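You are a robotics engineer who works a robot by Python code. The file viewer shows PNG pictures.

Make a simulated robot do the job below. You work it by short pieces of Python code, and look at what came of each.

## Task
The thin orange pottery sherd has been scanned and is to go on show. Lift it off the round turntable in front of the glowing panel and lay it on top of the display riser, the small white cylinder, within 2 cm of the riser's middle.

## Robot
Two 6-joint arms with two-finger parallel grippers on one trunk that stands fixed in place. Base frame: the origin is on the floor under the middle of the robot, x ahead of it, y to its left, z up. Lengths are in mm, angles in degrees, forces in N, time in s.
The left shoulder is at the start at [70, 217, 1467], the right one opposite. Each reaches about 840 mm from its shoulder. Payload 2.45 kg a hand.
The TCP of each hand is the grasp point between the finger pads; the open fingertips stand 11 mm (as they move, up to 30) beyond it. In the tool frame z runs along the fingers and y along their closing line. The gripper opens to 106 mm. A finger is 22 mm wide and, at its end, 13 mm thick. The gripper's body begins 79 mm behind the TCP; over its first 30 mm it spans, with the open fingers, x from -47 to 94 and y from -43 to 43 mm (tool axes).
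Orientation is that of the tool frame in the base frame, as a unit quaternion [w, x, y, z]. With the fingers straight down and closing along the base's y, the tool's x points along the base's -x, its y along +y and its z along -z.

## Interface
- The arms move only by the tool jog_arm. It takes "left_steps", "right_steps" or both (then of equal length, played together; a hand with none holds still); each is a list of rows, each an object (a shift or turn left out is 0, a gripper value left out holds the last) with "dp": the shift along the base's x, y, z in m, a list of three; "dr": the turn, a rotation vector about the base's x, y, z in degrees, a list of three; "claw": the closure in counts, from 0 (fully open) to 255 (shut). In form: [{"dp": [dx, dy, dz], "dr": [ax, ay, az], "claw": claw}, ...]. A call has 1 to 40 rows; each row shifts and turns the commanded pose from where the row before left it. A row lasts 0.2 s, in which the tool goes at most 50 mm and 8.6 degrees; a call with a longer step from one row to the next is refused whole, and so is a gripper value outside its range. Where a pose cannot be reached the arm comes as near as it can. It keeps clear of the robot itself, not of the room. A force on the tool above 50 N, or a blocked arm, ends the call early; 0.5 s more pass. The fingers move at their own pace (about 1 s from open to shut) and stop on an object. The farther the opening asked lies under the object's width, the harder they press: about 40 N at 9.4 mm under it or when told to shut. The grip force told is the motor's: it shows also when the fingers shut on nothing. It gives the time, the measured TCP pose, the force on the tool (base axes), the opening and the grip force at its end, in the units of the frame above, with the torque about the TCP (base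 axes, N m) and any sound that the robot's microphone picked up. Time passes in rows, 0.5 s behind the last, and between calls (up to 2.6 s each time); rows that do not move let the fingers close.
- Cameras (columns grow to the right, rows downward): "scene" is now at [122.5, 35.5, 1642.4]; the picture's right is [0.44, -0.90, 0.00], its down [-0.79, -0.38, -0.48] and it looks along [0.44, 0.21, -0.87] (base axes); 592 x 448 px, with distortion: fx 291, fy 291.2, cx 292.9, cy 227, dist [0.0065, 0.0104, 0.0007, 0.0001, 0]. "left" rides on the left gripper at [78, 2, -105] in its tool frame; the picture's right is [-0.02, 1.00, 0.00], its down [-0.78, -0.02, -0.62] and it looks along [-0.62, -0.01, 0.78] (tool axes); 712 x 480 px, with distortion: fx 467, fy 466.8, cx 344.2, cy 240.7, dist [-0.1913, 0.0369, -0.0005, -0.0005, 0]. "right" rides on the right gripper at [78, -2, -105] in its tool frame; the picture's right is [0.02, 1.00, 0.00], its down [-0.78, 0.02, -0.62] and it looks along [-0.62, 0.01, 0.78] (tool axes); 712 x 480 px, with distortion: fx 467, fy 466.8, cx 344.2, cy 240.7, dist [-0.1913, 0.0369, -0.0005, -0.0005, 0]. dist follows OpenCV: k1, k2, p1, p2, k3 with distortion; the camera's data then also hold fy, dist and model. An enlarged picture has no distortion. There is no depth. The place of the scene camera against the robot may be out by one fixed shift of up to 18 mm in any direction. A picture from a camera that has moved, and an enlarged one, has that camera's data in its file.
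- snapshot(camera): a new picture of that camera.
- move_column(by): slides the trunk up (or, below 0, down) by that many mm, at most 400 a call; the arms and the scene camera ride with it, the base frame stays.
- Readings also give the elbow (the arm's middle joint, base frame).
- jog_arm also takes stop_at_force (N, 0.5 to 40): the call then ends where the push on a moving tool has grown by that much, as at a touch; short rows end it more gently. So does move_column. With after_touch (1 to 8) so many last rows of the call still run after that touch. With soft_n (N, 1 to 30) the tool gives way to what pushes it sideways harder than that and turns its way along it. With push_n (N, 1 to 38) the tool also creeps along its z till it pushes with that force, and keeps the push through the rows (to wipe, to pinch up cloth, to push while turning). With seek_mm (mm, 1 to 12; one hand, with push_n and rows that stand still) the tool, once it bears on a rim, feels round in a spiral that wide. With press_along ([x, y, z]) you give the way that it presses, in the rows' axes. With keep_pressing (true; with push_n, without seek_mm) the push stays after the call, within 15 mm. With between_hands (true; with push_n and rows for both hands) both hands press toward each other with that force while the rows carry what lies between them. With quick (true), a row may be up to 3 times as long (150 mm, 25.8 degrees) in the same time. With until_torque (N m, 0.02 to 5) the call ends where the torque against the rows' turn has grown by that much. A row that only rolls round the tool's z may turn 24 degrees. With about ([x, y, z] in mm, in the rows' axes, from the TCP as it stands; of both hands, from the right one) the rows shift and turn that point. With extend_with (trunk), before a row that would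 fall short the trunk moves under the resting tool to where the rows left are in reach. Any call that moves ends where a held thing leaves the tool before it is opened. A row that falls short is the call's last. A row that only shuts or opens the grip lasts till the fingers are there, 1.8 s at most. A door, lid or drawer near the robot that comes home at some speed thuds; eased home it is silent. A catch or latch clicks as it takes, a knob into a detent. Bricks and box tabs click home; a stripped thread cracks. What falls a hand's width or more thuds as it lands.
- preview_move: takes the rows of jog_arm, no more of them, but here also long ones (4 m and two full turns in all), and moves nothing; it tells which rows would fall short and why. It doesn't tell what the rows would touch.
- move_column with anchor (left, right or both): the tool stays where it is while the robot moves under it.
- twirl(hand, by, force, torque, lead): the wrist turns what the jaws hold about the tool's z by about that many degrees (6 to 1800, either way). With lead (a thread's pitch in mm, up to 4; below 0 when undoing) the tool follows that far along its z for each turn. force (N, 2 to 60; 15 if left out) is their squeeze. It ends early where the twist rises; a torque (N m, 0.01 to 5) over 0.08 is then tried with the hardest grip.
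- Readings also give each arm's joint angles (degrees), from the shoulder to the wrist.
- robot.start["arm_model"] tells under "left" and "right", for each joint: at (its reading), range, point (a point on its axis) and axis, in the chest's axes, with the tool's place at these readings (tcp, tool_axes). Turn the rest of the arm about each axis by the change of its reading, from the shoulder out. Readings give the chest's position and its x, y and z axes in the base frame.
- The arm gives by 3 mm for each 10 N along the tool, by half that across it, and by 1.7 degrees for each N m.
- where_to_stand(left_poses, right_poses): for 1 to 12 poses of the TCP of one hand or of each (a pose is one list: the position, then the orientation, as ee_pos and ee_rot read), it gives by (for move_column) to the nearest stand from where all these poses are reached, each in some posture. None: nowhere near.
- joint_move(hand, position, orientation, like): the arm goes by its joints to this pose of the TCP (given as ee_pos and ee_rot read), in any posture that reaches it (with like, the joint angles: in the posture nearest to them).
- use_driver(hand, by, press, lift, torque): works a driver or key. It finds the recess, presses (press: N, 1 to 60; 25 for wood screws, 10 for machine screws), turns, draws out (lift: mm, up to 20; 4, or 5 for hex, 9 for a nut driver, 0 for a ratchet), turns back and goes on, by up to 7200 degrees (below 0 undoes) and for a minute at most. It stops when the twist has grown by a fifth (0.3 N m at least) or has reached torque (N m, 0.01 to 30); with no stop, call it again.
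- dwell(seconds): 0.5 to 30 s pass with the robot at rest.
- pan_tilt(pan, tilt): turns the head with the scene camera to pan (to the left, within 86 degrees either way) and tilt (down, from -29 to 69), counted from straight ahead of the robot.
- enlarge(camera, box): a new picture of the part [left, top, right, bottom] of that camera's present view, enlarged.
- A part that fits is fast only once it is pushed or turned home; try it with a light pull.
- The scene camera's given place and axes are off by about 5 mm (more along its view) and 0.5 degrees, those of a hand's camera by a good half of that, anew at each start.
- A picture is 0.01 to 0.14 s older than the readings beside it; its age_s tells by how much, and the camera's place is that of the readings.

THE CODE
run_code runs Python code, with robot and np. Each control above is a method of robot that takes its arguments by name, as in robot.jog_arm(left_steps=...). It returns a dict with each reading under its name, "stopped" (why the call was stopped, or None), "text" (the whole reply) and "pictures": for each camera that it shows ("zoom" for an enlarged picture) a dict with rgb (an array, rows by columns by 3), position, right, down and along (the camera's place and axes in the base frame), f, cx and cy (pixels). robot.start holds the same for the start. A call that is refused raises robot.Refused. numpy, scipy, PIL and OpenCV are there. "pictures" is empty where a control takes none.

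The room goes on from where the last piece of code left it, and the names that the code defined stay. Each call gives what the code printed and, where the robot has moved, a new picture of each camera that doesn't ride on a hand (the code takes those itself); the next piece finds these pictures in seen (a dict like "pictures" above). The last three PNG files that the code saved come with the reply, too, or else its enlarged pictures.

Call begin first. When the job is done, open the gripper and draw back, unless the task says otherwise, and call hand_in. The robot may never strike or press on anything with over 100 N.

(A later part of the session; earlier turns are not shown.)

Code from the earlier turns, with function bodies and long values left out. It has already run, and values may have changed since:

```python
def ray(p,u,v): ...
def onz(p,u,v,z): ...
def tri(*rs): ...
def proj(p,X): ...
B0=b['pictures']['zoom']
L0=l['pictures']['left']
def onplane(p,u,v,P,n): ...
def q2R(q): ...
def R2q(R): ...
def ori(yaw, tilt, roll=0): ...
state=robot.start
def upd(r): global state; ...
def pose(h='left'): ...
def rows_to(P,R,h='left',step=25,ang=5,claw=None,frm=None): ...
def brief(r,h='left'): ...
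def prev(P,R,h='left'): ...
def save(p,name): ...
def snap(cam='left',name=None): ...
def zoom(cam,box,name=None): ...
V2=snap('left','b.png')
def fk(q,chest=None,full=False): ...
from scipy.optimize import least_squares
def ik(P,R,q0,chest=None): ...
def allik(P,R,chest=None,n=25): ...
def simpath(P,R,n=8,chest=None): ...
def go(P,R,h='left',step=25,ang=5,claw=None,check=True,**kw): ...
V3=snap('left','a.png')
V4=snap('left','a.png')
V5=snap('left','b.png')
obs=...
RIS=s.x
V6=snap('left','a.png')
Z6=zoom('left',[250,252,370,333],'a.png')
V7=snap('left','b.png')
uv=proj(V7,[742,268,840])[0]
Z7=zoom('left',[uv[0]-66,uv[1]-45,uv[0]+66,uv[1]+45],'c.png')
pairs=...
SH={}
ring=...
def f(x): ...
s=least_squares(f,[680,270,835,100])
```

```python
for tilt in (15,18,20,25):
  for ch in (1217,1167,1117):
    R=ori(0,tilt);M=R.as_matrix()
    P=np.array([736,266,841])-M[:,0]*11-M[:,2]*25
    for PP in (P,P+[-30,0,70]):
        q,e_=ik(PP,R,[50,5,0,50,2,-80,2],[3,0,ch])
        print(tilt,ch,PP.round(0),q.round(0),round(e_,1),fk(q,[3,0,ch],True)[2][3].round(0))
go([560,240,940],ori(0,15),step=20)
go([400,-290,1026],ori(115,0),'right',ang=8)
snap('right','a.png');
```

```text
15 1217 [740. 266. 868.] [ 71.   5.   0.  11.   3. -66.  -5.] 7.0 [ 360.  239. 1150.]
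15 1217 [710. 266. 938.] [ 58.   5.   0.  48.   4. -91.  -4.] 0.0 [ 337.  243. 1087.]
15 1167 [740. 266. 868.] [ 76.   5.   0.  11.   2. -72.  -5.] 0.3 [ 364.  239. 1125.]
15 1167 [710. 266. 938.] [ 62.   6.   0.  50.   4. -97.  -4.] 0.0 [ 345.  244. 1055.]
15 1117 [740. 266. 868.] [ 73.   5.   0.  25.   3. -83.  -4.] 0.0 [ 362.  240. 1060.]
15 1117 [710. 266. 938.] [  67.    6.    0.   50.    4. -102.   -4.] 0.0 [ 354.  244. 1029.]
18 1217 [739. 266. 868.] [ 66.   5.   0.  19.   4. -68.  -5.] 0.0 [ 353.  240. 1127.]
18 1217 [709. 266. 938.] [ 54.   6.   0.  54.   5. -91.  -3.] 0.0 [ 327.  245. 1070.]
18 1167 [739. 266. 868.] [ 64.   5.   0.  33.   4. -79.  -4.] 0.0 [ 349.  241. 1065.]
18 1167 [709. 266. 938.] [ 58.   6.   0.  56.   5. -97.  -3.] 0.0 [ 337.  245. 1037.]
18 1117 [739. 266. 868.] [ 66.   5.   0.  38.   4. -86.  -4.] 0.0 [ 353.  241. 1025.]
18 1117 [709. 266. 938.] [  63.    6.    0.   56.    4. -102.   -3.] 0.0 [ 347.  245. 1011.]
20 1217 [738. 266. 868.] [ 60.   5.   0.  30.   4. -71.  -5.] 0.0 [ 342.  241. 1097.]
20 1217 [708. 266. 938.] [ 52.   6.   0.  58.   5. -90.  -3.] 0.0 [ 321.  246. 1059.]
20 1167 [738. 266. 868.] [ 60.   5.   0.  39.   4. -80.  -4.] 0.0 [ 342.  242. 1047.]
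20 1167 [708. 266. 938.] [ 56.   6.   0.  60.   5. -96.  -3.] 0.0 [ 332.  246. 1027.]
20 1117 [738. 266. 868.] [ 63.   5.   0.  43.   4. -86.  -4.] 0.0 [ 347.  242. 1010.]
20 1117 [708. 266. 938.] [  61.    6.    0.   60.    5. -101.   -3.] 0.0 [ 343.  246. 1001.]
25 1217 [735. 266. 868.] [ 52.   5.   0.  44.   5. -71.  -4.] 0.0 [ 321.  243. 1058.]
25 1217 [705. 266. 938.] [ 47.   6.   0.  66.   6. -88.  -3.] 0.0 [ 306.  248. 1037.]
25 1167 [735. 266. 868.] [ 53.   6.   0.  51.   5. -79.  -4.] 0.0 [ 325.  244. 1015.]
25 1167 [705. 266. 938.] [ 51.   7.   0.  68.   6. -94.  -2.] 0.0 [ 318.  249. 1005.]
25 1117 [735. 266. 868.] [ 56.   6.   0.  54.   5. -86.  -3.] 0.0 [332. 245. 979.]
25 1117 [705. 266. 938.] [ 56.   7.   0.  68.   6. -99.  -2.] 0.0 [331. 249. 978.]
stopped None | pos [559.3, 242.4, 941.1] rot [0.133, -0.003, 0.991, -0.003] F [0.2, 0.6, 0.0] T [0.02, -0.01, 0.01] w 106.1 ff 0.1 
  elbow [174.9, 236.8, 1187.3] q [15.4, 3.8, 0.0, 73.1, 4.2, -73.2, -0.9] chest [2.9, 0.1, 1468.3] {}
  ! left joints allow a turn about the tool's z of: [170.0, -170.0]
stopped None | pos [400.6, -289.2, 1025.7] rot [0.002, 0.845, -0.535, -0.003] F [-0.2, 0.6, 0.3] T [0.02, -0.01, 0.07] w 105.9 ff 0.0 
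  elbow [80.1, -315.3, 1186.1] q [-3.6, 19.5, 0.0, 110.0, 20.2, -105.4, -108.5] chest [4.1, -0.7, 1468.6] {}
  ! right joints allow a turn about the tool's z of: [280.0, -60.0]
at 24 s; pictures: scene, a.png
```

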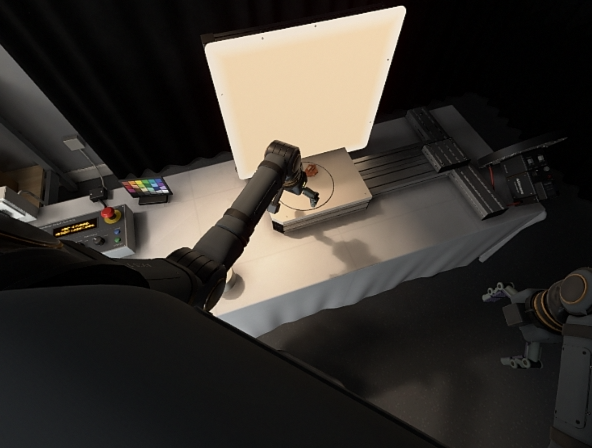

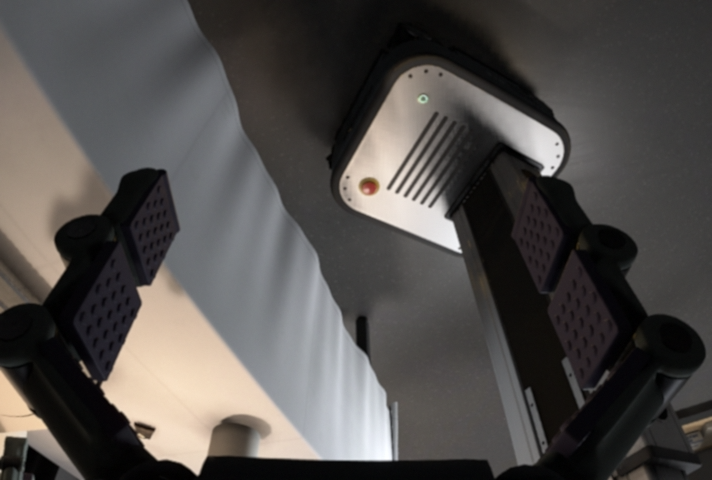

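```python
go([380,-300,1026],ori(0,0),'right',ang=8)
go([610,266,945],ori(0,19),step=20)
for ch in (1400,1320): print(ik(pose()[0],pose()[1],state['left_joint angles'],[3,0,ch]))
r=upd(robot.move_column(by=-150,anchor='left'));brief(r);brief(r,'right')
go([660,266,940],ori(0,19),step=15)
q,e_=ik(pose()[0],pose()[1],state['left_joint angles'],[3,0,1178]);print(q,e_,fk(q,[3,0,1178],True)[2][3])
snap('left','a.png');
```

```text
stopped None | pos [380.5, -298.1, 1026.6] rot [0.001, 0.004, 1.0, -0.004] F [-1.1, -0.2, -0.7] T [0.0, 0.02, 0.01] w 105.9 ff 0.0 
  elbow [61.2, -337.9, 1194.5] q [-8.3, 24.2, 0.0, 113.8, 24.2, -103.2, 10.1] chest [3.8, -0.9, 1468.6] {}
  ! right joints allow a turn about the tool's z of: [160.0, -180.0]
stopped None | pos [610.4, 265.8, 945.8] rot [0.164, 0.003, 0.986, -0.001] F [0.1, 1.0, -0.5] T [-0.03, -0.01, -0.02] w 106.1 ff 0.1 
  elbow [217.3, 250.5, 1213.5] q [24.4, 6.0, 0.0, 60.4, 6.8, -65.9, -3.6] chest [4.3, -0.7, 1468.6] {}
  ! left joints allow a turn about the tool's z of: [160.0, -170.0]
(array([ 23.92,   6.98,   0.  ,  72.44,   7.37, -77.73,  -2.5 ]), np.float64(3.292894595549152e-13))
(array([ 26.24,   8.12,   0.  ,  83.25,   8.29, -90.79,  -1.25]), np.float64(2.99148227839027e-13))
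stopped None | pos [610.0, 263.8, 946.4] rot [0.164, 0.002, 0.986, -0.001] F [0.0, 0.5, 0.0] T [0.0, 0.0, 0.01] w 106.1 ff 0.0 
  elbow [223.0, 261.4, 1066.1] q [25.8, 7.9, 0.0, 84.9, 8.1, -91.7, -0.9] chest [3.8, -0.6, 1317.8] {}
stopped None | pos [378.9, -299.7, 875.4] rot [0.001, 0.003, 1.0, -0.004] F [0.3, -0.5, -0.1] T [0.04, -0.02, -0.01] w 105.9 ff 0.1 
  elbow [56.8, -340.0, 1045.2] q [-8.4, 24.4, 0.0, 114.0, 24.4, -103.2, 10.2] chest [3.8, -0.6, 1317.8] {}
stopped None | pos [658.7, 266.8, 939.9] rot [0.165, -0.001, 0.986, 0.001] F [-0.3, 0.6, 0.1] T [-0.01, -0.01, -0.01] w 106.1 ff 0.0 
  elbow [265.0, 249.4, 1095.8] q [35.8, 6.5, 0.0, 68.4, 6.1, -85.1, -2.2] chest [3.9, -0.6, 1317.9] {}
  ! left joints allow a turn about the tool's z of: [170.0, -170.0]
[  45.69    7.43    0.     77.01    6.77 -103.93   -1.61] 2.908068077266052e-13 [301.73 253.37 994.53]
at 34 s; pictures: scene, a.png
```

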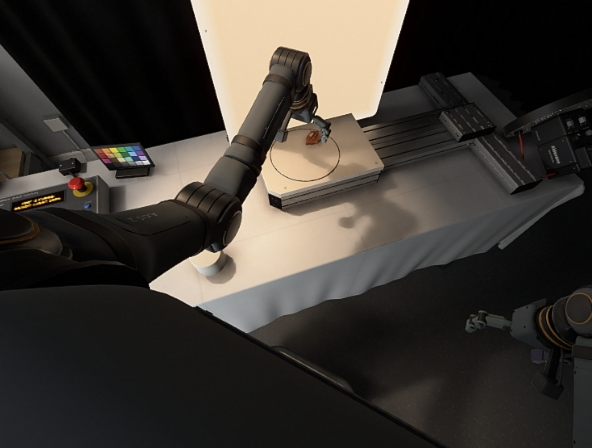

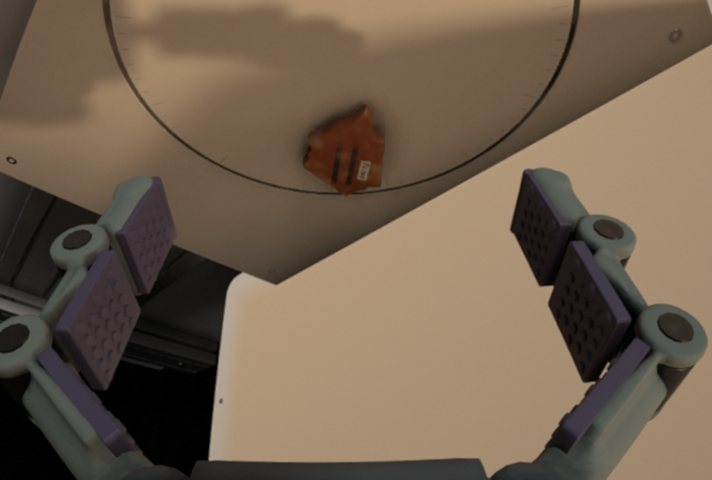

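```python
r=upd(robot.move_column(by=-130,anchor='left'));brief(r);brief(r,'right')
V8=snap('left');Z8=zoom('left',[270,95,420,200],'a.png')
def claw(c,n=3):
    r=upd(robot.jog_arm(left_steps=[{'claw':int(c)}]*n));print('claw',c,'w',r['left_grip_width'],'ff',r['left_finger_force'],'F',r['left_contact_force'],r['stopped']);return r
G={}
for c_ in (100,130,150,165,180):
    claw(c_);G[c_]=(state['left_grip_width'],snap('left'),pose())
save(G[165][1],'b.png');save(G[100][1],'c.png')
```

```text
stopped None | pos [660.1, 266.9, 940.9] rot [0.165, -0.002, 0.986, 0.001] F [0.0, -0.2, 0.6] T [0.0, 0.0, 0.01] w 106.1 ff 0.1 
  elbow [298.6, 256.4, 1002.2] q [44.5, 7.3, 0.0, 77.5, 6.7, -102.9, -1.5] chest [4.0, -0.5, 1190.9] {}
stopped None | pos [379.2, -298.7, 744.7] rot [0.001, 0.004, 1.0, -0.004] F [-0.2, -0.7, -0.4] T [-0.01, 0.01, -0.02] w 105.9 ff 0.0 
  elbow [57.7, -340.0, 915.7] q [-8.5, 24.1, 0.0, 113.5, 24.1, -102.8, 9.9] chest [4.0, -0.5, 1190.9] {}
claw 100 w 63.8 ff 0.2 F [-0.6, 0.2, -0.2] None
claw 130 w 52.0 ff 0.0 F [0.7, 0.8, -0.1] None
claw 150 w 43.9 ff 0.1 F [0.2, -0.2, 0.1] None
claw 165 w 37.3 ff 0.1 F [-0.3, 0.2, 0.5] None
claw 180 w 31.1 ff 0.0 F [-0.2, -0.5, 0.2] None
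at 42 s; pictures: scene, a.png, b.png, c.png
```

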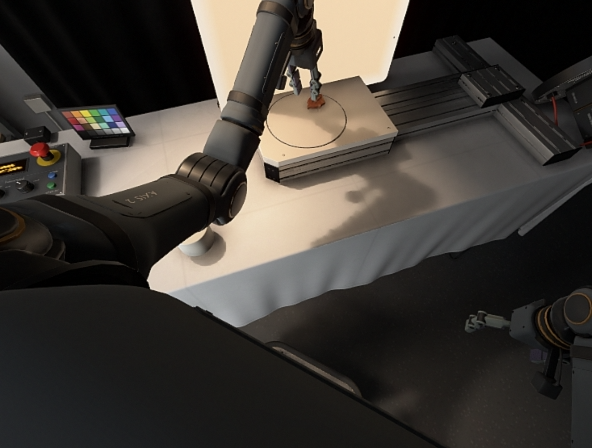

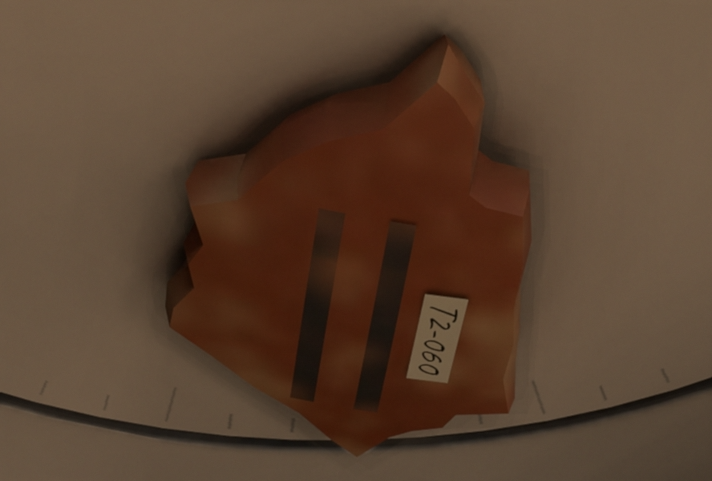

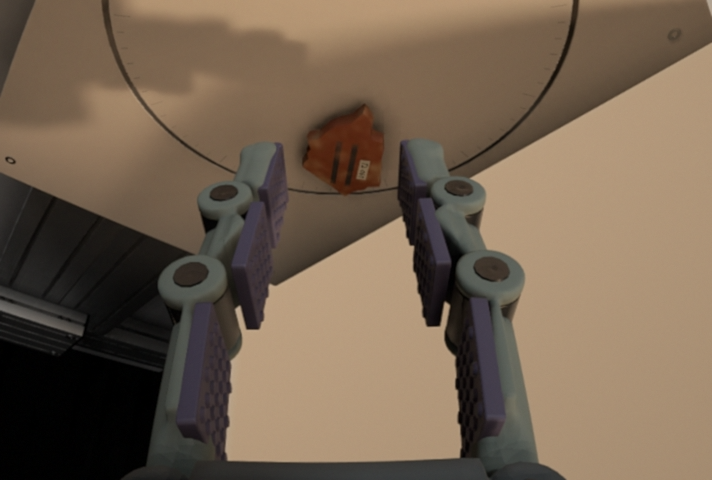

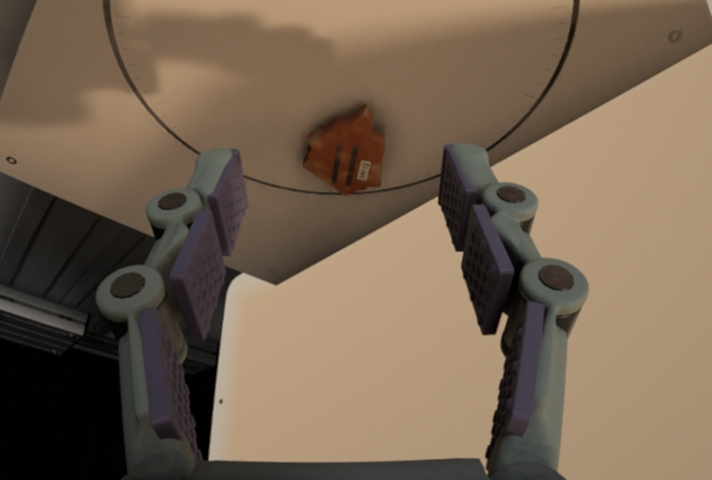

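```python
def tipcorner(p,ps,uv,x=11):
    o,d=ray(p,*uv);P,R=ps
    o=R.inv().apply(o-P);d=R.inv().apply(d)
    return o+d*(x-o[0])/d[0]
for c_,uvs in {100:[(239,150),(444,145)],165:[(283,143),(401,141)]}.items():
    print(G[c_][0],[tipcorner(G[c_][1],G[c_][2],uv) for uv in uvs])
print([tipcorner(V8,G[100][2],uv) for uv in [(160,177),(524,169)]])
u8={'lab1':(424,294),'lab2':(468,298),'lab3':(448,382),'lab4':(406,379),'tipfar':(357,456),'farleft':(510,412),'neartop':(437,82),'nearbot':(447,36),'righttop':(170,326),'leftnear_top':(524,216),'r2':(203,244),'r3':(194,288),'r1bot':(200,160),'r0bot':(246,153)}
for k,(u1,u2) in pairs.items():
    X,e_=tri(ray(Z6,*u1),ray(Z7,*u2),ray(Z8,*u8[k]));print(k,X,np.round(e_,1),onz(Z8,*u8[k],SH[k][2]))
print('left bottom',onz(Z8,528,172,844),onz(Z8,531,240,845),onz(Z8,515,370,845),'right bot',onz(Z8,167,285,840))
claw(110)
zoom('left',[200,120,490,315],'a.png');
```

```text
63.8 [array([ 11.  , -33.43,  25.8 ]), array([11.  , 31.28, 26.4 ])]
37.3 [array([ 11.  , -18.86,  27.86]), array([11.  , 18.29, 27.55])]
[array([ 11.  , -51.31,   5.45]), array([11.  , 52.32,  6.  ])]
lab1 [728.98 276.07 852.58] [1.1 0.2 0.9] [729.88 276.43 852.88]
lab2 [729.6  281.07 852.92] [1.1 0.3 0.8] [730.31 281.45 853.23]
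lab3 [745.03 279.05 852.31] [1.1 0.4 0.8] [745.67 279.51 852.67]
lab4 [744.17 274.11 852.08] [1.  0.1 1. ] [745.34 274.45 852.34]
tipfar [766.43 267.85 846.44] [1.1 0.3 0.9] [767.2  268.26 846.79]
farleft [752.28 286.94 851.12] [1.1 0.3 0.9] [753.07 287.4  851.43]
neartop [703.15 277.26 846.78] [1.  0.3 0.8] [703.7  277.65 847.19]
nearbot [703.   278.48 839.58] [1.1 0.2 1. ] [703.72 278.94 840.13]
righttop [740.5  245.84 846.42] [1.1 0.3 0.9] [741.3  246.12 846.77]
leftnear_top [718.99 286.9  850.69] [1.1 0.3 0.9] [719.59 287.4  851.1 ]
r2 [725.32 250.88 847.74] [1.1 0.2 0.9] [725.92 251.35 848.26]
r3 [732.37 249.25 847.74] [1.  0.1 1. ] [733.13 249.74 848.27]
r1bot [720.32 250.65 839.67] [1.2 0.4 0.9] [720.68 251.19 840.29]
r0bot [718.56 256.18 840.53] [1.1 0.3 0.8] [719.1  256.54 840.97]
left bottom [719.93 288.25 844.  ] [729.7  289.07 845.  ] [752.69 288.33 845.  ] right bot [741.44 245.48 840.  ]
claw 110 w 60.1 ff 0.1 F [-0.9, 0.5, 0.1] None
at 43 s; pictures: scene, a.png
```

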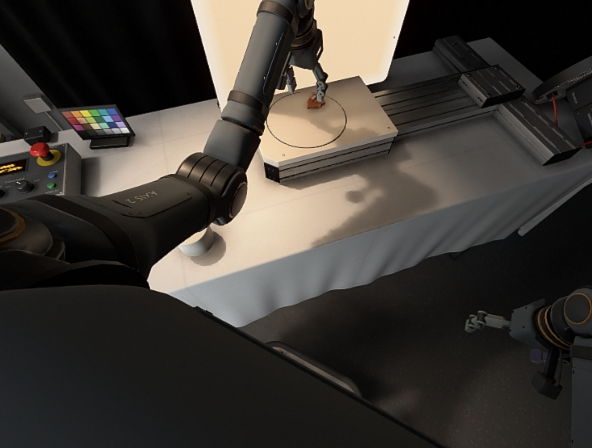

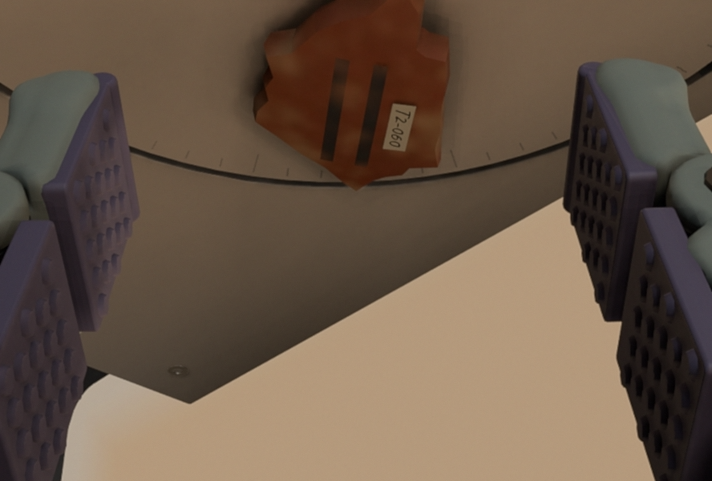

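```python
RG=ori(0,18)
PG=np.array([736.5,267,840.5])-RG.apply([11,0,28]);print(PG)
simpath(PG,RG,2)
go(PG+[-12,0,45],RG,step=12,claw=118)
go(PG+[0,0,22],RG,step=8)
V9=snap('left','a.png')
Z9=zoom('left',[230,70,460,225],'b.png')
uv=proj(seen['scene'],[740,267,860])[0];print(uv)
zoom('scene',[uv[0]-60,uv[1]-60,uv[0]+60,uv[1]+30],'c.png');
```

```text
[738.31 267.   870.53]
0.5 [ 51.   6.   0.  59.   5. -92.  -3.] err 0.0 elbow [ 318.  246. 1027.] wrist [ 630.  266. 1111.]
1.0 [ 63.   5.   0.  30.   4. -76.  -5.] err 0.0 elbow [ 349.  241. 1085.] wrist [ 671.  267. 1077.]
stopped None | pos [727.3, 268.2, 913.7] rot [0.156, -0.003, 0.988, -0.002] F [-0.6, -0.4, -0.1] T [0.0, 0.03, -0.02] w 57.2 ff 0.0 
  elbow [341.5, 243.5, 1064.9] q [59.3, 5.5, 0.0, 46.2, 4.4, -87.6, -3.6] chest [4.2, -0.4, 1190.9] {}
  ! left joints allow a turn about the tool's z of: [160.0, -170.0]
stopped None | pos [737.5, 267.2, 893.6] rot [0.156, 0.003, 0.988, -0.003] F [0.0, -0.7, 0.6] T [0.0, 0.01, -0.02] w 57.2 ff 0.0 
  elbow [345.3, 246.6, 1080.0] q [62.1, 5.2, 0.0, 37.3, 4.1, -81.5, -4.5] chest [4.4, -0.4, 1190.9] {}
  ! left joints allow a turn about the tool's z of: [160.0, -170.0]
[315.65 100.87]
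at 47 s; pictures: scene, a.png, b.png, c.png
```

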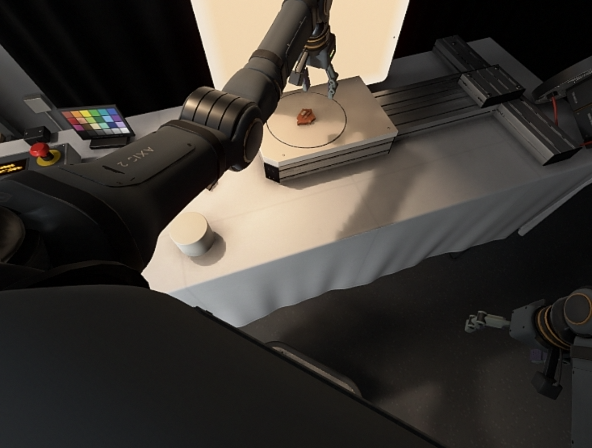

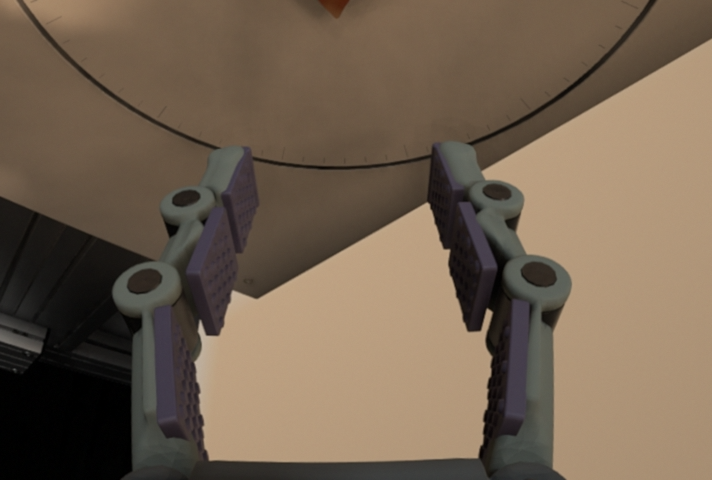

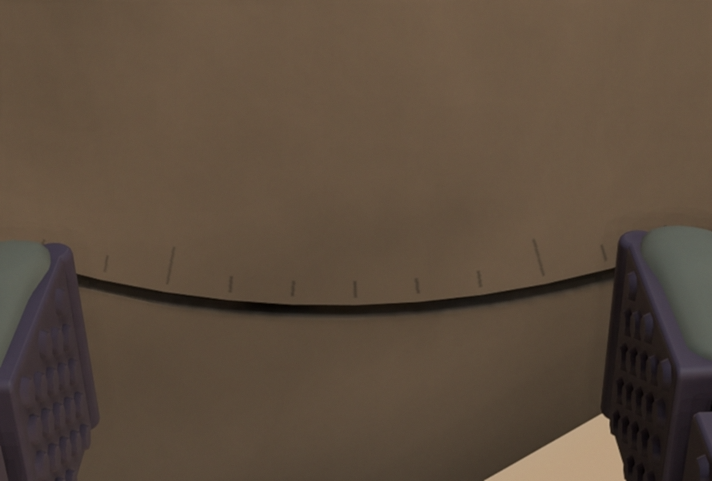

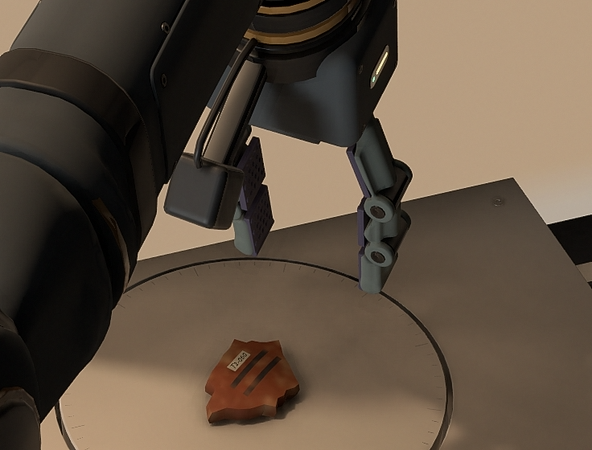

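```python
print(state['text'])
go([700,267,935],RG,step=12)
go([630,267,925],RG,step=15)
V10=snap('left','a.png')
uv=proj(V10,[678,267,848])[0];print(uv)
Z10=zoom('left',[uv[0]-90,uv[1]-60,uv[0]+90,uv[1]+60],'b.png')
r=upd(robot.dwell(seconds=3))
Z10b=zoom('left',[uv[0]-90,uv[1]-60,uv[0]+90,uv[1]+60],'c.png')
```

```text
time_s: 46.6
left_ee_pos: [737.5, 267.2, 893.6]
left_ee_rot: [0.156, 0.003, 0.988, -0.003]
left_contact_force: [0.0, -0.7, 0.6]
left_torque: [0.0, 0.01, -0.02]
left_grip_width: 57.2
left_finger_force: 0.0
left_joint angles: [62.1, 5.2, 0.0, 37.3, 4.1, -81.5, -4.5]
left_elbow: [345.3, 246.6, 1080.0]
right_ee_pos: [379.2, -298.6, 744.3]
right_ee_rot: [0.001, 0.003, 1.0, -0.002]
right_contact_force: [0.4, 0.1, 0.0]
right_torque: [-0.01, -0.01, 0.0]
right_grip_width: 105.9
right_finger_force: 0.0
right_joint angles: [-8.6, 24.1, 0.0, 113.5, 24.1, -102.7, 9.9]
right_elbow: [57.7, -340.0, 915.7]
left joints allow a turn about the tool's z of: [160.0, -170.0]
trunk travel left (down, up): [-661.0, 279.0]
chest position: [4.4, -0.4, 1190.9]
chest axes: [[1.0, 0.0, -0.0032], [0.0, 1.0, 0.0003], [0.0032, -0.0003, 1.0]]
head pan, tilt: [25.9, 60.8]
stopped None | pos [701.3, 266.2, 936.1] rot [0.156, -0.001, 0.988, 0.002] F [-0.3, 0.1, 0.3] T [0.01, -0.02, -0.02] w 57.2 ff 0.0 
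  elbow [322.6, 245.4, 1037.3] q [53.4, 5.8, 0.0, 60.9, 4.5, -96.2, -2.7] chest [4.3, -0.5, 1190.9] {}
  ! left joints allow a turn about the tool's z of: [170.0, -170.0]
stopped None | pos [627.8, 268.7, 923.4] rot [0.156, -0.001, 0.988, 0.002] F [-0.4, 0.5, 0.2] T [-0.01, -0.02, 0.0] w 57.2 ff 0.0 
  elbow [274.6, 261.7, 975.3] q [37.7, 8.3, 0.0, 86.1, 7.9, -105.7, -0.6] chest [4.0, -0.4, 1190.9] {}
  ! left joints allow a turn about the tool's z of: [170.0, -170.0]
[341.2  157.81]
at 53 s; pictures: scene, a.png, b.png, c.png
```

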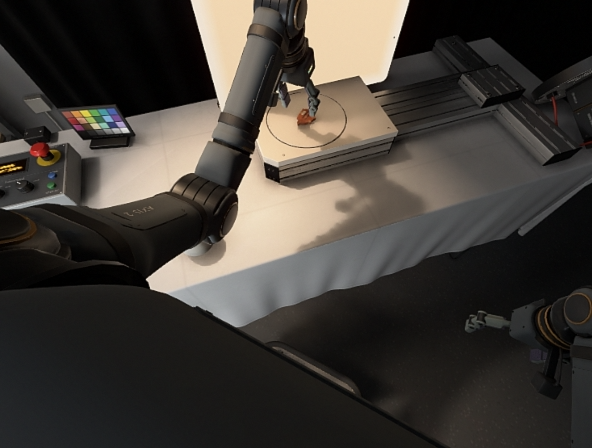

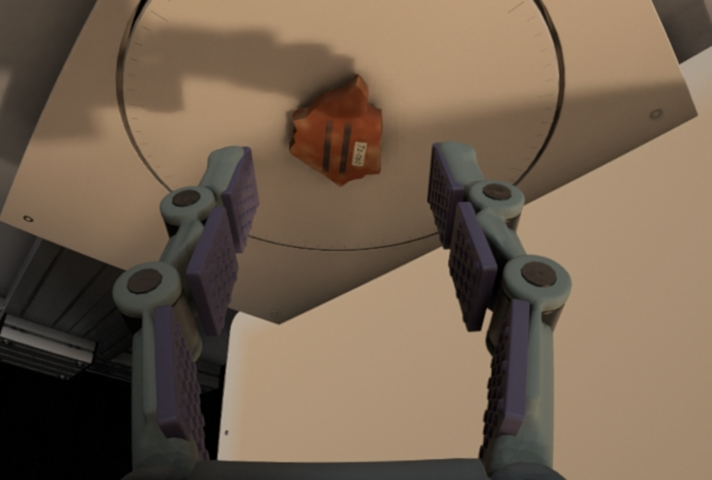

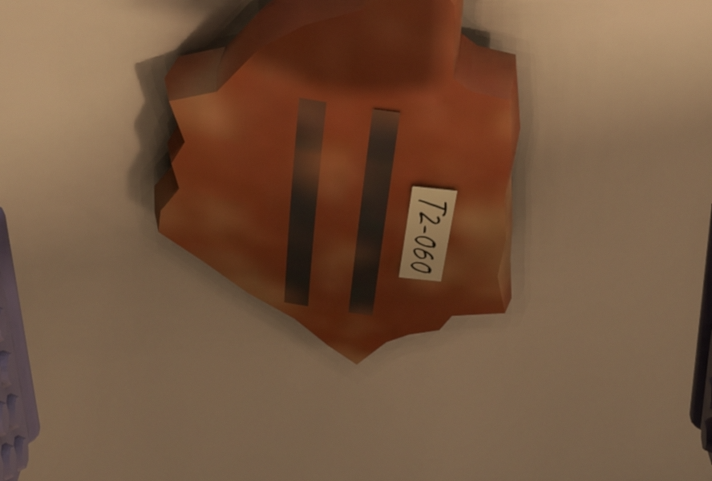

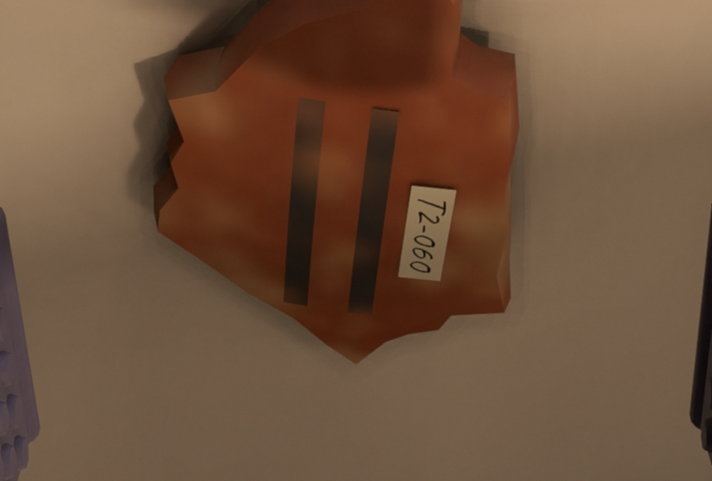

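```python
u10={'lab1':(411,185),'lab2':(456,189),'lab3':(440,281),'lab4':(398,277),'tipfar':(356,363),'farleft':(503,312),'righttop':(158,231),'leftnear_top':(512,98),'r2':(184,142),'r3':(178,187)}
old=np.array([onz(Z8,*u8[k],SH[k][2]) for k in u10]);new=np.array([onz(Z10b,*u10[k],SH[k][2]) for k in u10])
for k,o_,n_ in zip(u10,old,new): print(k,n_,n_-o_)
D=(new-old).mean(0);print(D)
PG=np.array([736.5,267,840.5])+[D[0],D[1],0]-RG.apply([11,0,28]);print(PG)
go(PG+[-4,0,40],RG,step=10)
go(PG+[0,0,22],RG,step=8)
V11=snap('left','a.png')
Z11=zoom('left',[215,10,475,185],'b.png')
uv=proj(robot.snapshot(camera='scene')['pictures']['scene'],[680,267,860])[0];print(uv)
zoom('scene',[uv[0]-50,uv[1]-45,uv[0]+50,uv[1]+30],'c.png');
```

```text
lab1 [663.01 273.29 852.88] [-66.87  -3.14   0.  ]
lab2 [663.41 278.25 853.23] [-66.9  -3.2   0. ]
lab3 [678.74 276.74 852.67] [-66.92  -2.77   0.  ]
lab4 [678.27 271.81 852.34] [-67.08  -2.65   0.  ]
tipfar [700.23 266.38 846.79] [-66.97  -1.88   0.  ]
farleft [685.76 284.52 851.43] [-67.31  -2.87   0.  ]
righttop [675.58 243.56 846.77] [-65.72  -2.56   0.  ]
leftnear_top [652.45 284.01 851.1 ] [-67.14  -3.38   0.  ]
r2 [660.34 248.27 848.26] [-65.57  -3.08   0.  ]
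r3 [667.1  246.9  848.27] [-66.03  -2.84   0.  ]
[-66.65  -2.84   0.  ]
[671.66 264.16 870.53]
stopped None | pos [667.3, 262.6, 911.9] rot [0.155, 0.003, 0.988, -0.002] F [-0.6, 0.1, -0.6] T [-0.01, -0.01, -0.01] w 57.2 ff 0.2 
  elbow [297.0, 252.3, 999.3] q [44.2, 6.4, 0.0, 73.0, 6.2, -99.1, -2.1] chest [4.3, -0.5, 1190.9] {}
  ! left joints allow a turn about the tool's z of: [170.0, -170.0]
stopped None | pos [673.5, 264.0, 892.4] rot [0.16, -0.002, 0.987, 0.0] F [0.7, -1.1, -0.7] T [0.0, -0.02, -0.01] w 57.2 ff 0.1 
  elbow [295.8, 249.3, 997.7] q [43.6, 6.2, 0.0, 70.1, 5.6, -95.4, -2.0] chest [4.0, -0.4, 1190.9] {}
  ! left joints allow a turn about the tool's z of: [170.0, -170.0]
[306.11 115.15]
at 55 s; pictures: scene, a.png, b.png, c.png
```

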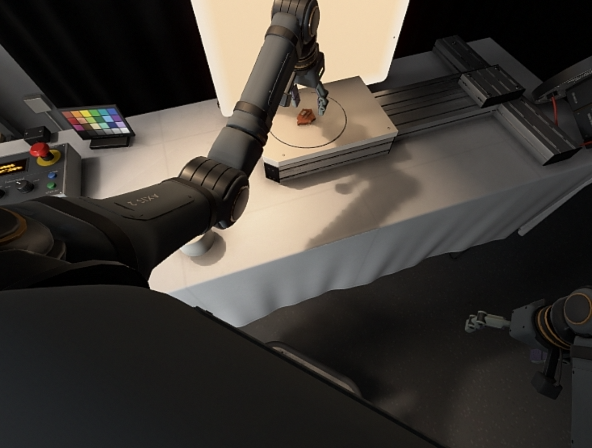

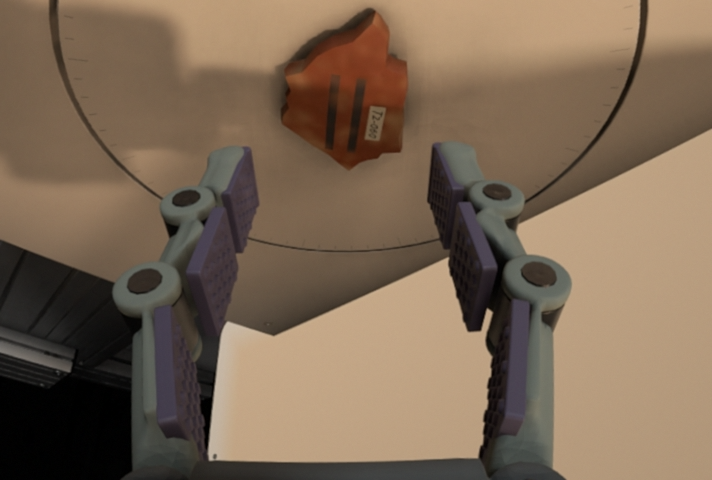

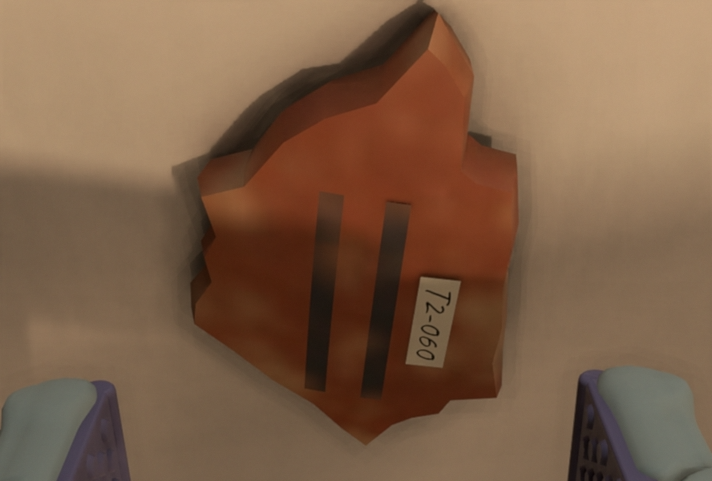

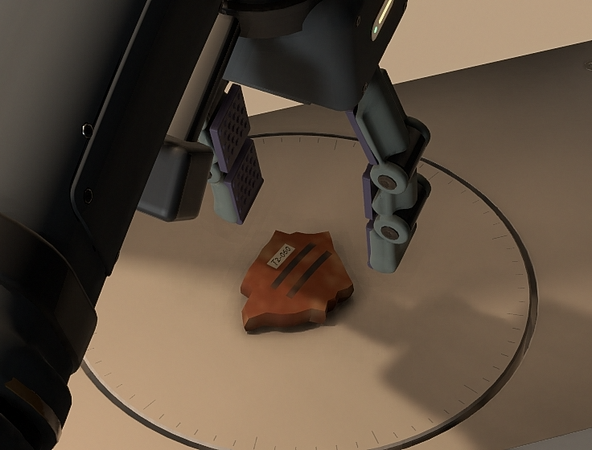

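```python
u11={'lab1':(420,276),'lab2':(461,280),'lab3':(443,367),'lab4':(405,364),'tipfar':(367,444),'farleft':(497,397),'righttop':(195,322),'leftnear_top':(515,189),'r2':(215,233),'r3':(211,281),'neartop':(428,49)}
for k in u11: print(k,onz(Z11,*u11[k],SH[k][2]), tri(ray(Z11,*u11[k]),ray(Z10b,*u10[k])) if k in u10 else '')
RG=ori(0,8)
PG=np.array([672.5,264,842])-RG.apply([0,0,28]);print(PG)
simpath(PG+[0,0,22],RG,1);simpath(PG,RG,1)
for yaw in (0,20,35):
  for ch in (1467,1400):
    for dz in (0,80):
      print(yaw,ch,dz);allik([286,357,852+dz],ori(yaw,8),[3,0,ch],10)
```

```text
lab1 [662.95 272.03 852.88] (array([667.41, 272.88, 848.02]), [0.5804733171310257, 0.5804733171310181])
lab2 [663.4  277.1  853.23] (array([668.55, 278.15, 847.62]), [0.49538767897569713, 0.4953876789756821])
lab3 [678.66 275.61 852.67] (array([686.56, 276.73, 845.05]), [0.4655505168859749, 0.46555051688599197])
lab4 [678.29 270.5  852.34] (array([687.18, 271.44, 843.68]), [0.5641942294089602, 0.5641942294089968])
tipfar [700.33 265.29 846.79] (array([715.1 , 265.74, 833.89]), [0.4395745186448324, 0.4395745186446755])
farleft [685.84 283.58 851.43] (array([695.18, 285.2 , 842.73]), [0.2835329870828854, 0.28353298708296937])
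righttop [675.28 242.2  846.77] (array([668.56, 244.15, 853.91]), [0.6321677261740362, 0.6321677261739261])
leftnear_top [651.96 282.82 851.1 ] (array([653.81, 283.67, 849.13]), [0.5930623493732816, 0.5930623493732617])
r2 [659.59 246.81 848.26] (array([653.54, 248.63, 855.75]), [0.7052371096744475, 0.7052371096743858])
r3 [667.05 245.43 848.27] (array([663.88, 246.71, 851.78]), [0.7115555195728847, 0.7115555195728217])
neartop [637.   272.33 847.19] 
[668.6  264.   869.73]
1.0 [  52.    6.    0.   55.    4. -100.   -3.] err 0.0 elbow [ 323.  244. 1035.] wrist [ 638.  264. 1107.]
1.0 [ 51.   6.   0.  54.   4. -97.  -3.] err 0.0 elbow [ 320.  243. 1030.] wrist [ 638.  264. 1085.]
0 1467 0
   q [-28.  28.   0.  95.  27. -58.   2.] elbow [ -28.  355. 1222.]
0 1467 80
   q [-36.  44.   0. 112.  34. -63.  17.] elbow [ -34.  420. 1277.]
0 1400 0
   q [-35.  40.   0. 109.  32. -63.  14.] elbow [ -36.  407. 1198.]
0 1400 80
   q [-50.  81.   0. 124.  45. -49.  47.] elbow [  54.  509. 1350.]
   q [ -50.   81.    0.  124. -135.   49. -133.] elbow [  54.  509. 1350.]
   q [ -58.   99.    0.  124. -138.   37. -116.] elbow [ 123.  509. 1400.]
20 1467 0
   q [-28.  26.   0.  95.  22. -60.  24.] elbow [ -29.  346. 1218.]
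20 1467 80
   q [-35.  41.   0. 112.  29. -66.  37.] elbow [ -37.  408. 1267.]
20 1400 0
   q [-34.  37.   0. 110.  27. -66.  34.] elbow [ -38.  396. 1189.]
20 1400 80
   q [-45.  70.   0. 124.  40. -59.  60.] elbow [  19.  494. 1308.]
   q [ -62.  110.    0.  124. -144.   35.  -81.] elbow [ 174.  494. 1423.]
   q [-62. 110.   0. 124.  36. -35.  99.] elbow [ 173.  494. 1423.]
35 1467 0
   q [-27.  25.   0.  95.  18. -61.  40.] elbow [ -27.  340. 1214.]
35 1467 80
   q [-34.  38.   0. 112.  26. -69.  51.] elbow [ -37.  399. 1258.]
35 1400 0
   q [-33.  35.   0. 110.  24. -68.  49.] elbow [ -38.  387. 1181.]
35 1400 80
   q [-42.  63.   0. 124.  38. -66.  71.] elbow [   3.  481. 1282.]
   q [ -64.  117.    0.  124. -145.   35.  -58.] elbow [ 203.  480. 1433.]
   q [-64. 117.   0. 124.  35. -35. 122.] elbow [ 203.  481. 1432.]
at 55 s; pictures: none, as the robot has not moved
```

```python
PG=np.array([668.6,263.3,869.7])
go(PG+[0,0,20],RG,step=5,ang=2.5)
pp=snap('left');print(proj(pp,[[675.3,242.2,846.8],[685.8,283.6,851.4]]))
go(PG+[0,0,7],RG,step=4)
save(snap('left'),'a.png')
r=upd(robot.jog_arm(left_steps=[{'dp':[0,0,-0.001]}]*14,stop_at_force=2.5));brief(r);print(r['text'])
zoom('left',[215,50,475,225],'b.png')
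uv=proj(robot.snapshot(camera='scene')['pictures']['scene'],[680,267,850])[0]
zoom('scene',[uv[0]-40,uv[1]-35,uv[0]+40,uv[1]+25],'c.png');
```

```text
stopped None | pos [669.3, 264.1, 889.1] rot [0.068, 0.002, 0.998, -0.001] F [0.3, 0.1, 0.7] T [0.0, -0.02, -0.03] w 57.2 ff 0.1 
  elbow [324.7, 246.3, 1029.5] q [51.9, 5.5, 0.0, 56.6, 4.2, -100.7, -3.4] chest [4.3, -0.4, 1190.9] {}
  ! left joints allow a turn about the tool's z of: [170.0, -170.0]
[[283.39 159.54]
 [398.55 187.64]]
stopped None | pos [668.9, 263.7, 876.8] rot [0.069, -0.002, 0.998, 0.001] F [0.7, 0.9, -0.6] T [0.01, 0.0, -0.01] w 57.2 ff 0.0 
  elbow [317.8, 241.2, 1027.9] q [51.2, 5.3, 0.0, 55.8, 4.0, -99.1, -2.9] chest [4.2, -0.4, 1190.9] {}
  ! left joints allow a turn about the tool's z of: [170.0, -170.0]
stopped stopped in row 11 (left hand): the force on the tool changed by as much as was asked; the commanded pose now lies on the row's line, as far along as the tool got | pos [667.7, 263.8, 870.6] rot [0.069, -0.002, 0.998, 0.001] F [-0.2, -0.1, 0.7] T [0.02, -0.01, -0.01] w 57.2 ff 0.5 
  elbow [318.3, 244.6, 1025.9] q [50.6, 5.3, 0.0, 55.4, 4.0, -98.1, -2.9] chest [4.1, -0.5, 1190.9] {}
time_s: 60.4
left_ee_pos: [667.7, 263.8, 870.6]
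left_ee_rot: [0.069, -0.002, 0.998, 0.001]
left_contact_force: [-0.2, -0.1, 0.7]
left_torque: [0.02, -0.01, -0.01]
left_grip_width: 57.2
left_finger_force: 0.5
left_joint angles: [50.6, 5.3, 0.0, 55.4, 4.0, -98.1, -2.9]
left_elbow: [318.3, 244.6, 1025.9]
right_ee_pos: [379.3, -298.6, 744.3]
right_ee_rot: [0.001, 0.003, 1.0, -0.004]
right_contact_force: [0.9, 0.2, 0.1]
right_torque: [0.02, -0.04, -0.01]
right_grip_width: 105.9
right_finger_force: 0.0
right_joint angles: [-8.5, 24.1, 0.0, 113.5, 24.0, -102.7, 9.9]
right_elbow: [57.7, -340.0, 915.7]
left joints allow a turn about the tool's z of: [170.0, -170.0]
trunk travel left (down, up): [-664.0, 276.0]
chest position: [4.1, -0.5, 1190.9]
chest axes: [[1.0, 0.0, -0.0029], [0.0, 1.0, 0.0003], [0.0029, -0.0003, 1.0]]
head pan, tilt: [25.9, 60.8]
stopped in row 11 (left hand): the force on the tool changed by as much as was asked; the commanded pose now lies on the row's line, as far along as the tool got
at 60 s; pictures: scene, a.png, b.png, c.png
```

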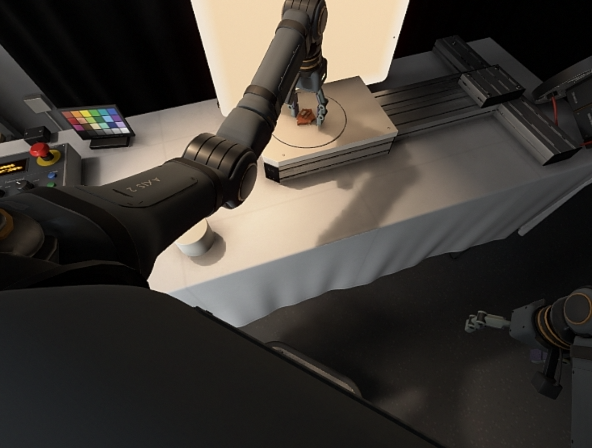

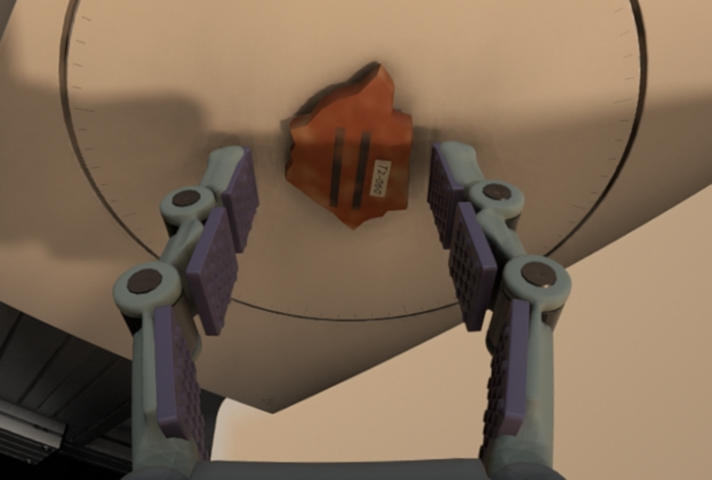

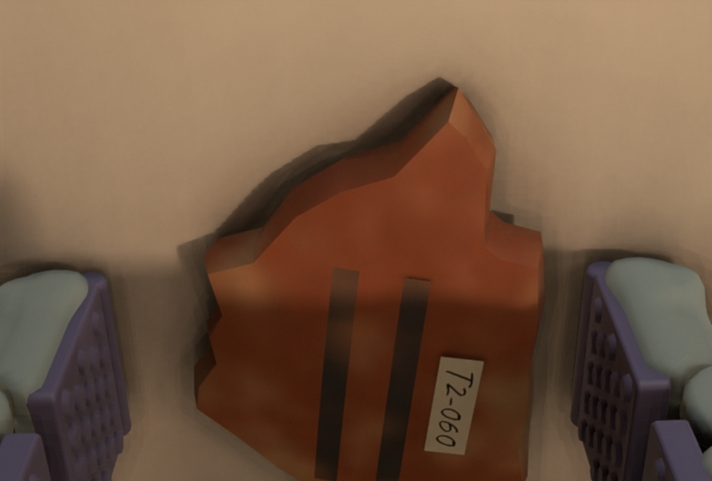

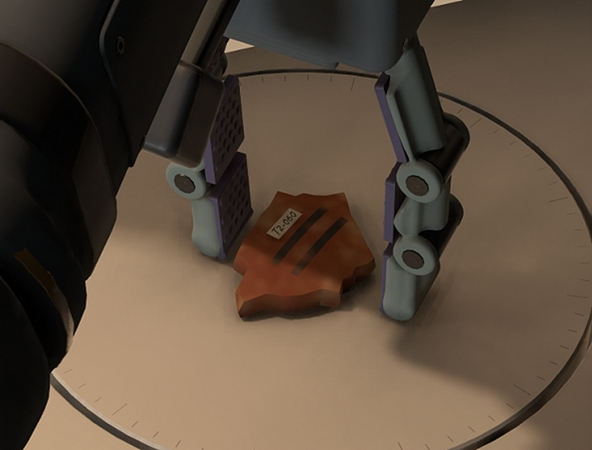

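```python
r=upd(robot.jog_arm(left_steps=[{'dp':[0.001,0.0005,0.001]},{},{}]));brief(r)
for c_ in (130,143): claw(c_,2)
r=upd(robot.jog_arm(left_steps=[{'claw':c_} for c_ in (152,155,158,161,163,163,163)]));brief(r)
zoom('left',[215,50,475,250],'a.png')
uv=proj(robot.snapshot(camera='scene')['pictures']['scene'],[680,267,850])[0]
zoom('scene',[uv[0]-40,uv[1]-35,uv[0]+40,uv[1]+25],'b.png');
```

```text
stopped None | pos [668.8, 262.9, 870.4] rot [0.069, -0.002, 0.998, 0.001] F [0.4, -0.2, 0.6] T [0.0, 0.0, 0.0] w 57.2 ff 0.2 
  elbow [317.1, 244.9, 1030.8] q [51.1, 5.3, 0.0, 54.7, 3.9, -97.9, -2.9] chest [4.1, -0.4, 1190.9] {}
claw 130 w 51.9 ff 0.1 F [0.5, 0.1, 0.0] None
claw 143 w 46.1 ff 0.4 F [0.5, -0.7, 2.3] None
stopped None | pos [667.7, 263.1, 871.7] rot [0.071, -0.002, 0.997, 0.001] F [0.2, -0.2, 3.7] T [-0.01, -0.02, 0.01] w 42.9 ff 15.1 
  elbow [319.4, 242.8, 1025.8] q [50.7, 5.3, 0.0, 55.5, 3.9, -98.0, -2.9] chest [3.8, -0.7, 1190.9] {}
at 65 s; pictures: scene, a.png, b.png
```

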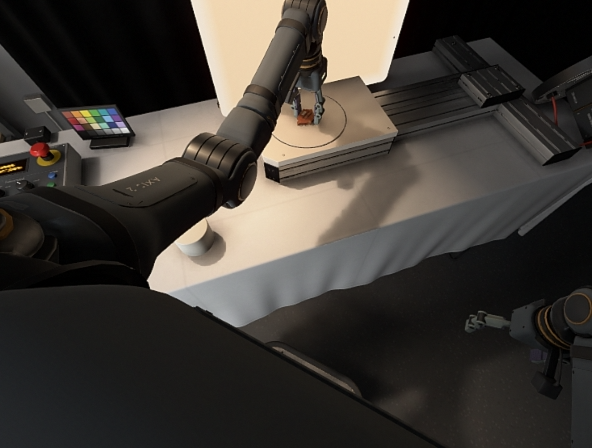

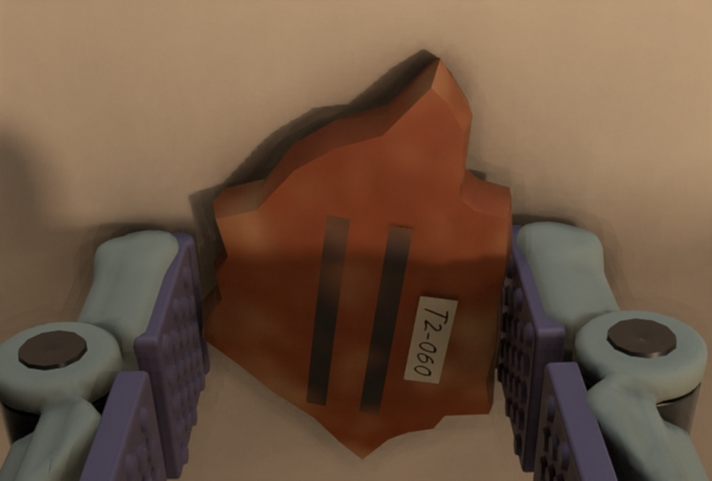

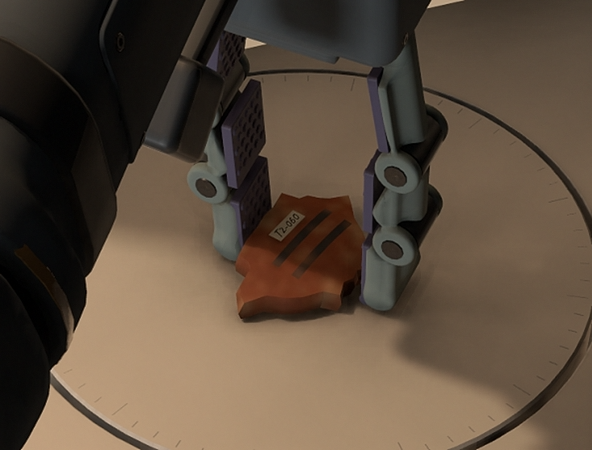

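```python
GR=pose();ZG=zoom('left',[215,50,475,250])
r=upd(robot.jog_arm(left_steps=[{'dp':[0,0,0.001]}]*4+[{'dp':[0,0,0.002]}]*8+[{}]*2));brief(r)
zoom('left',[215,50,475,250],'a.png')
uv=proj(robot.snapshot(camera='scene')['pictures']['scene'],[680,267,860])[0]
zoom('scene',[uv[0]-40,uv[1]-35,uv[0]+40,uv[1]+25],'b.png');
```

```text
stopped None | pos [667.6, 263.4, 890.9] rot [0.071, -0.002, 0.997, 0.001] F [0.4, -0.1, -0.5] T [0.0, 0.0, -0.01] w 42.9 ff 14.8 
  elbow [319.2, 243.3, 1030.2] q [51.6, 5.4, 0.0, 57.5, 3.9, -100.9, -2.8] chest [4.2, -0.4, 1190.9] {}
at 68 s; pictures: scene, a.png, b.png
```

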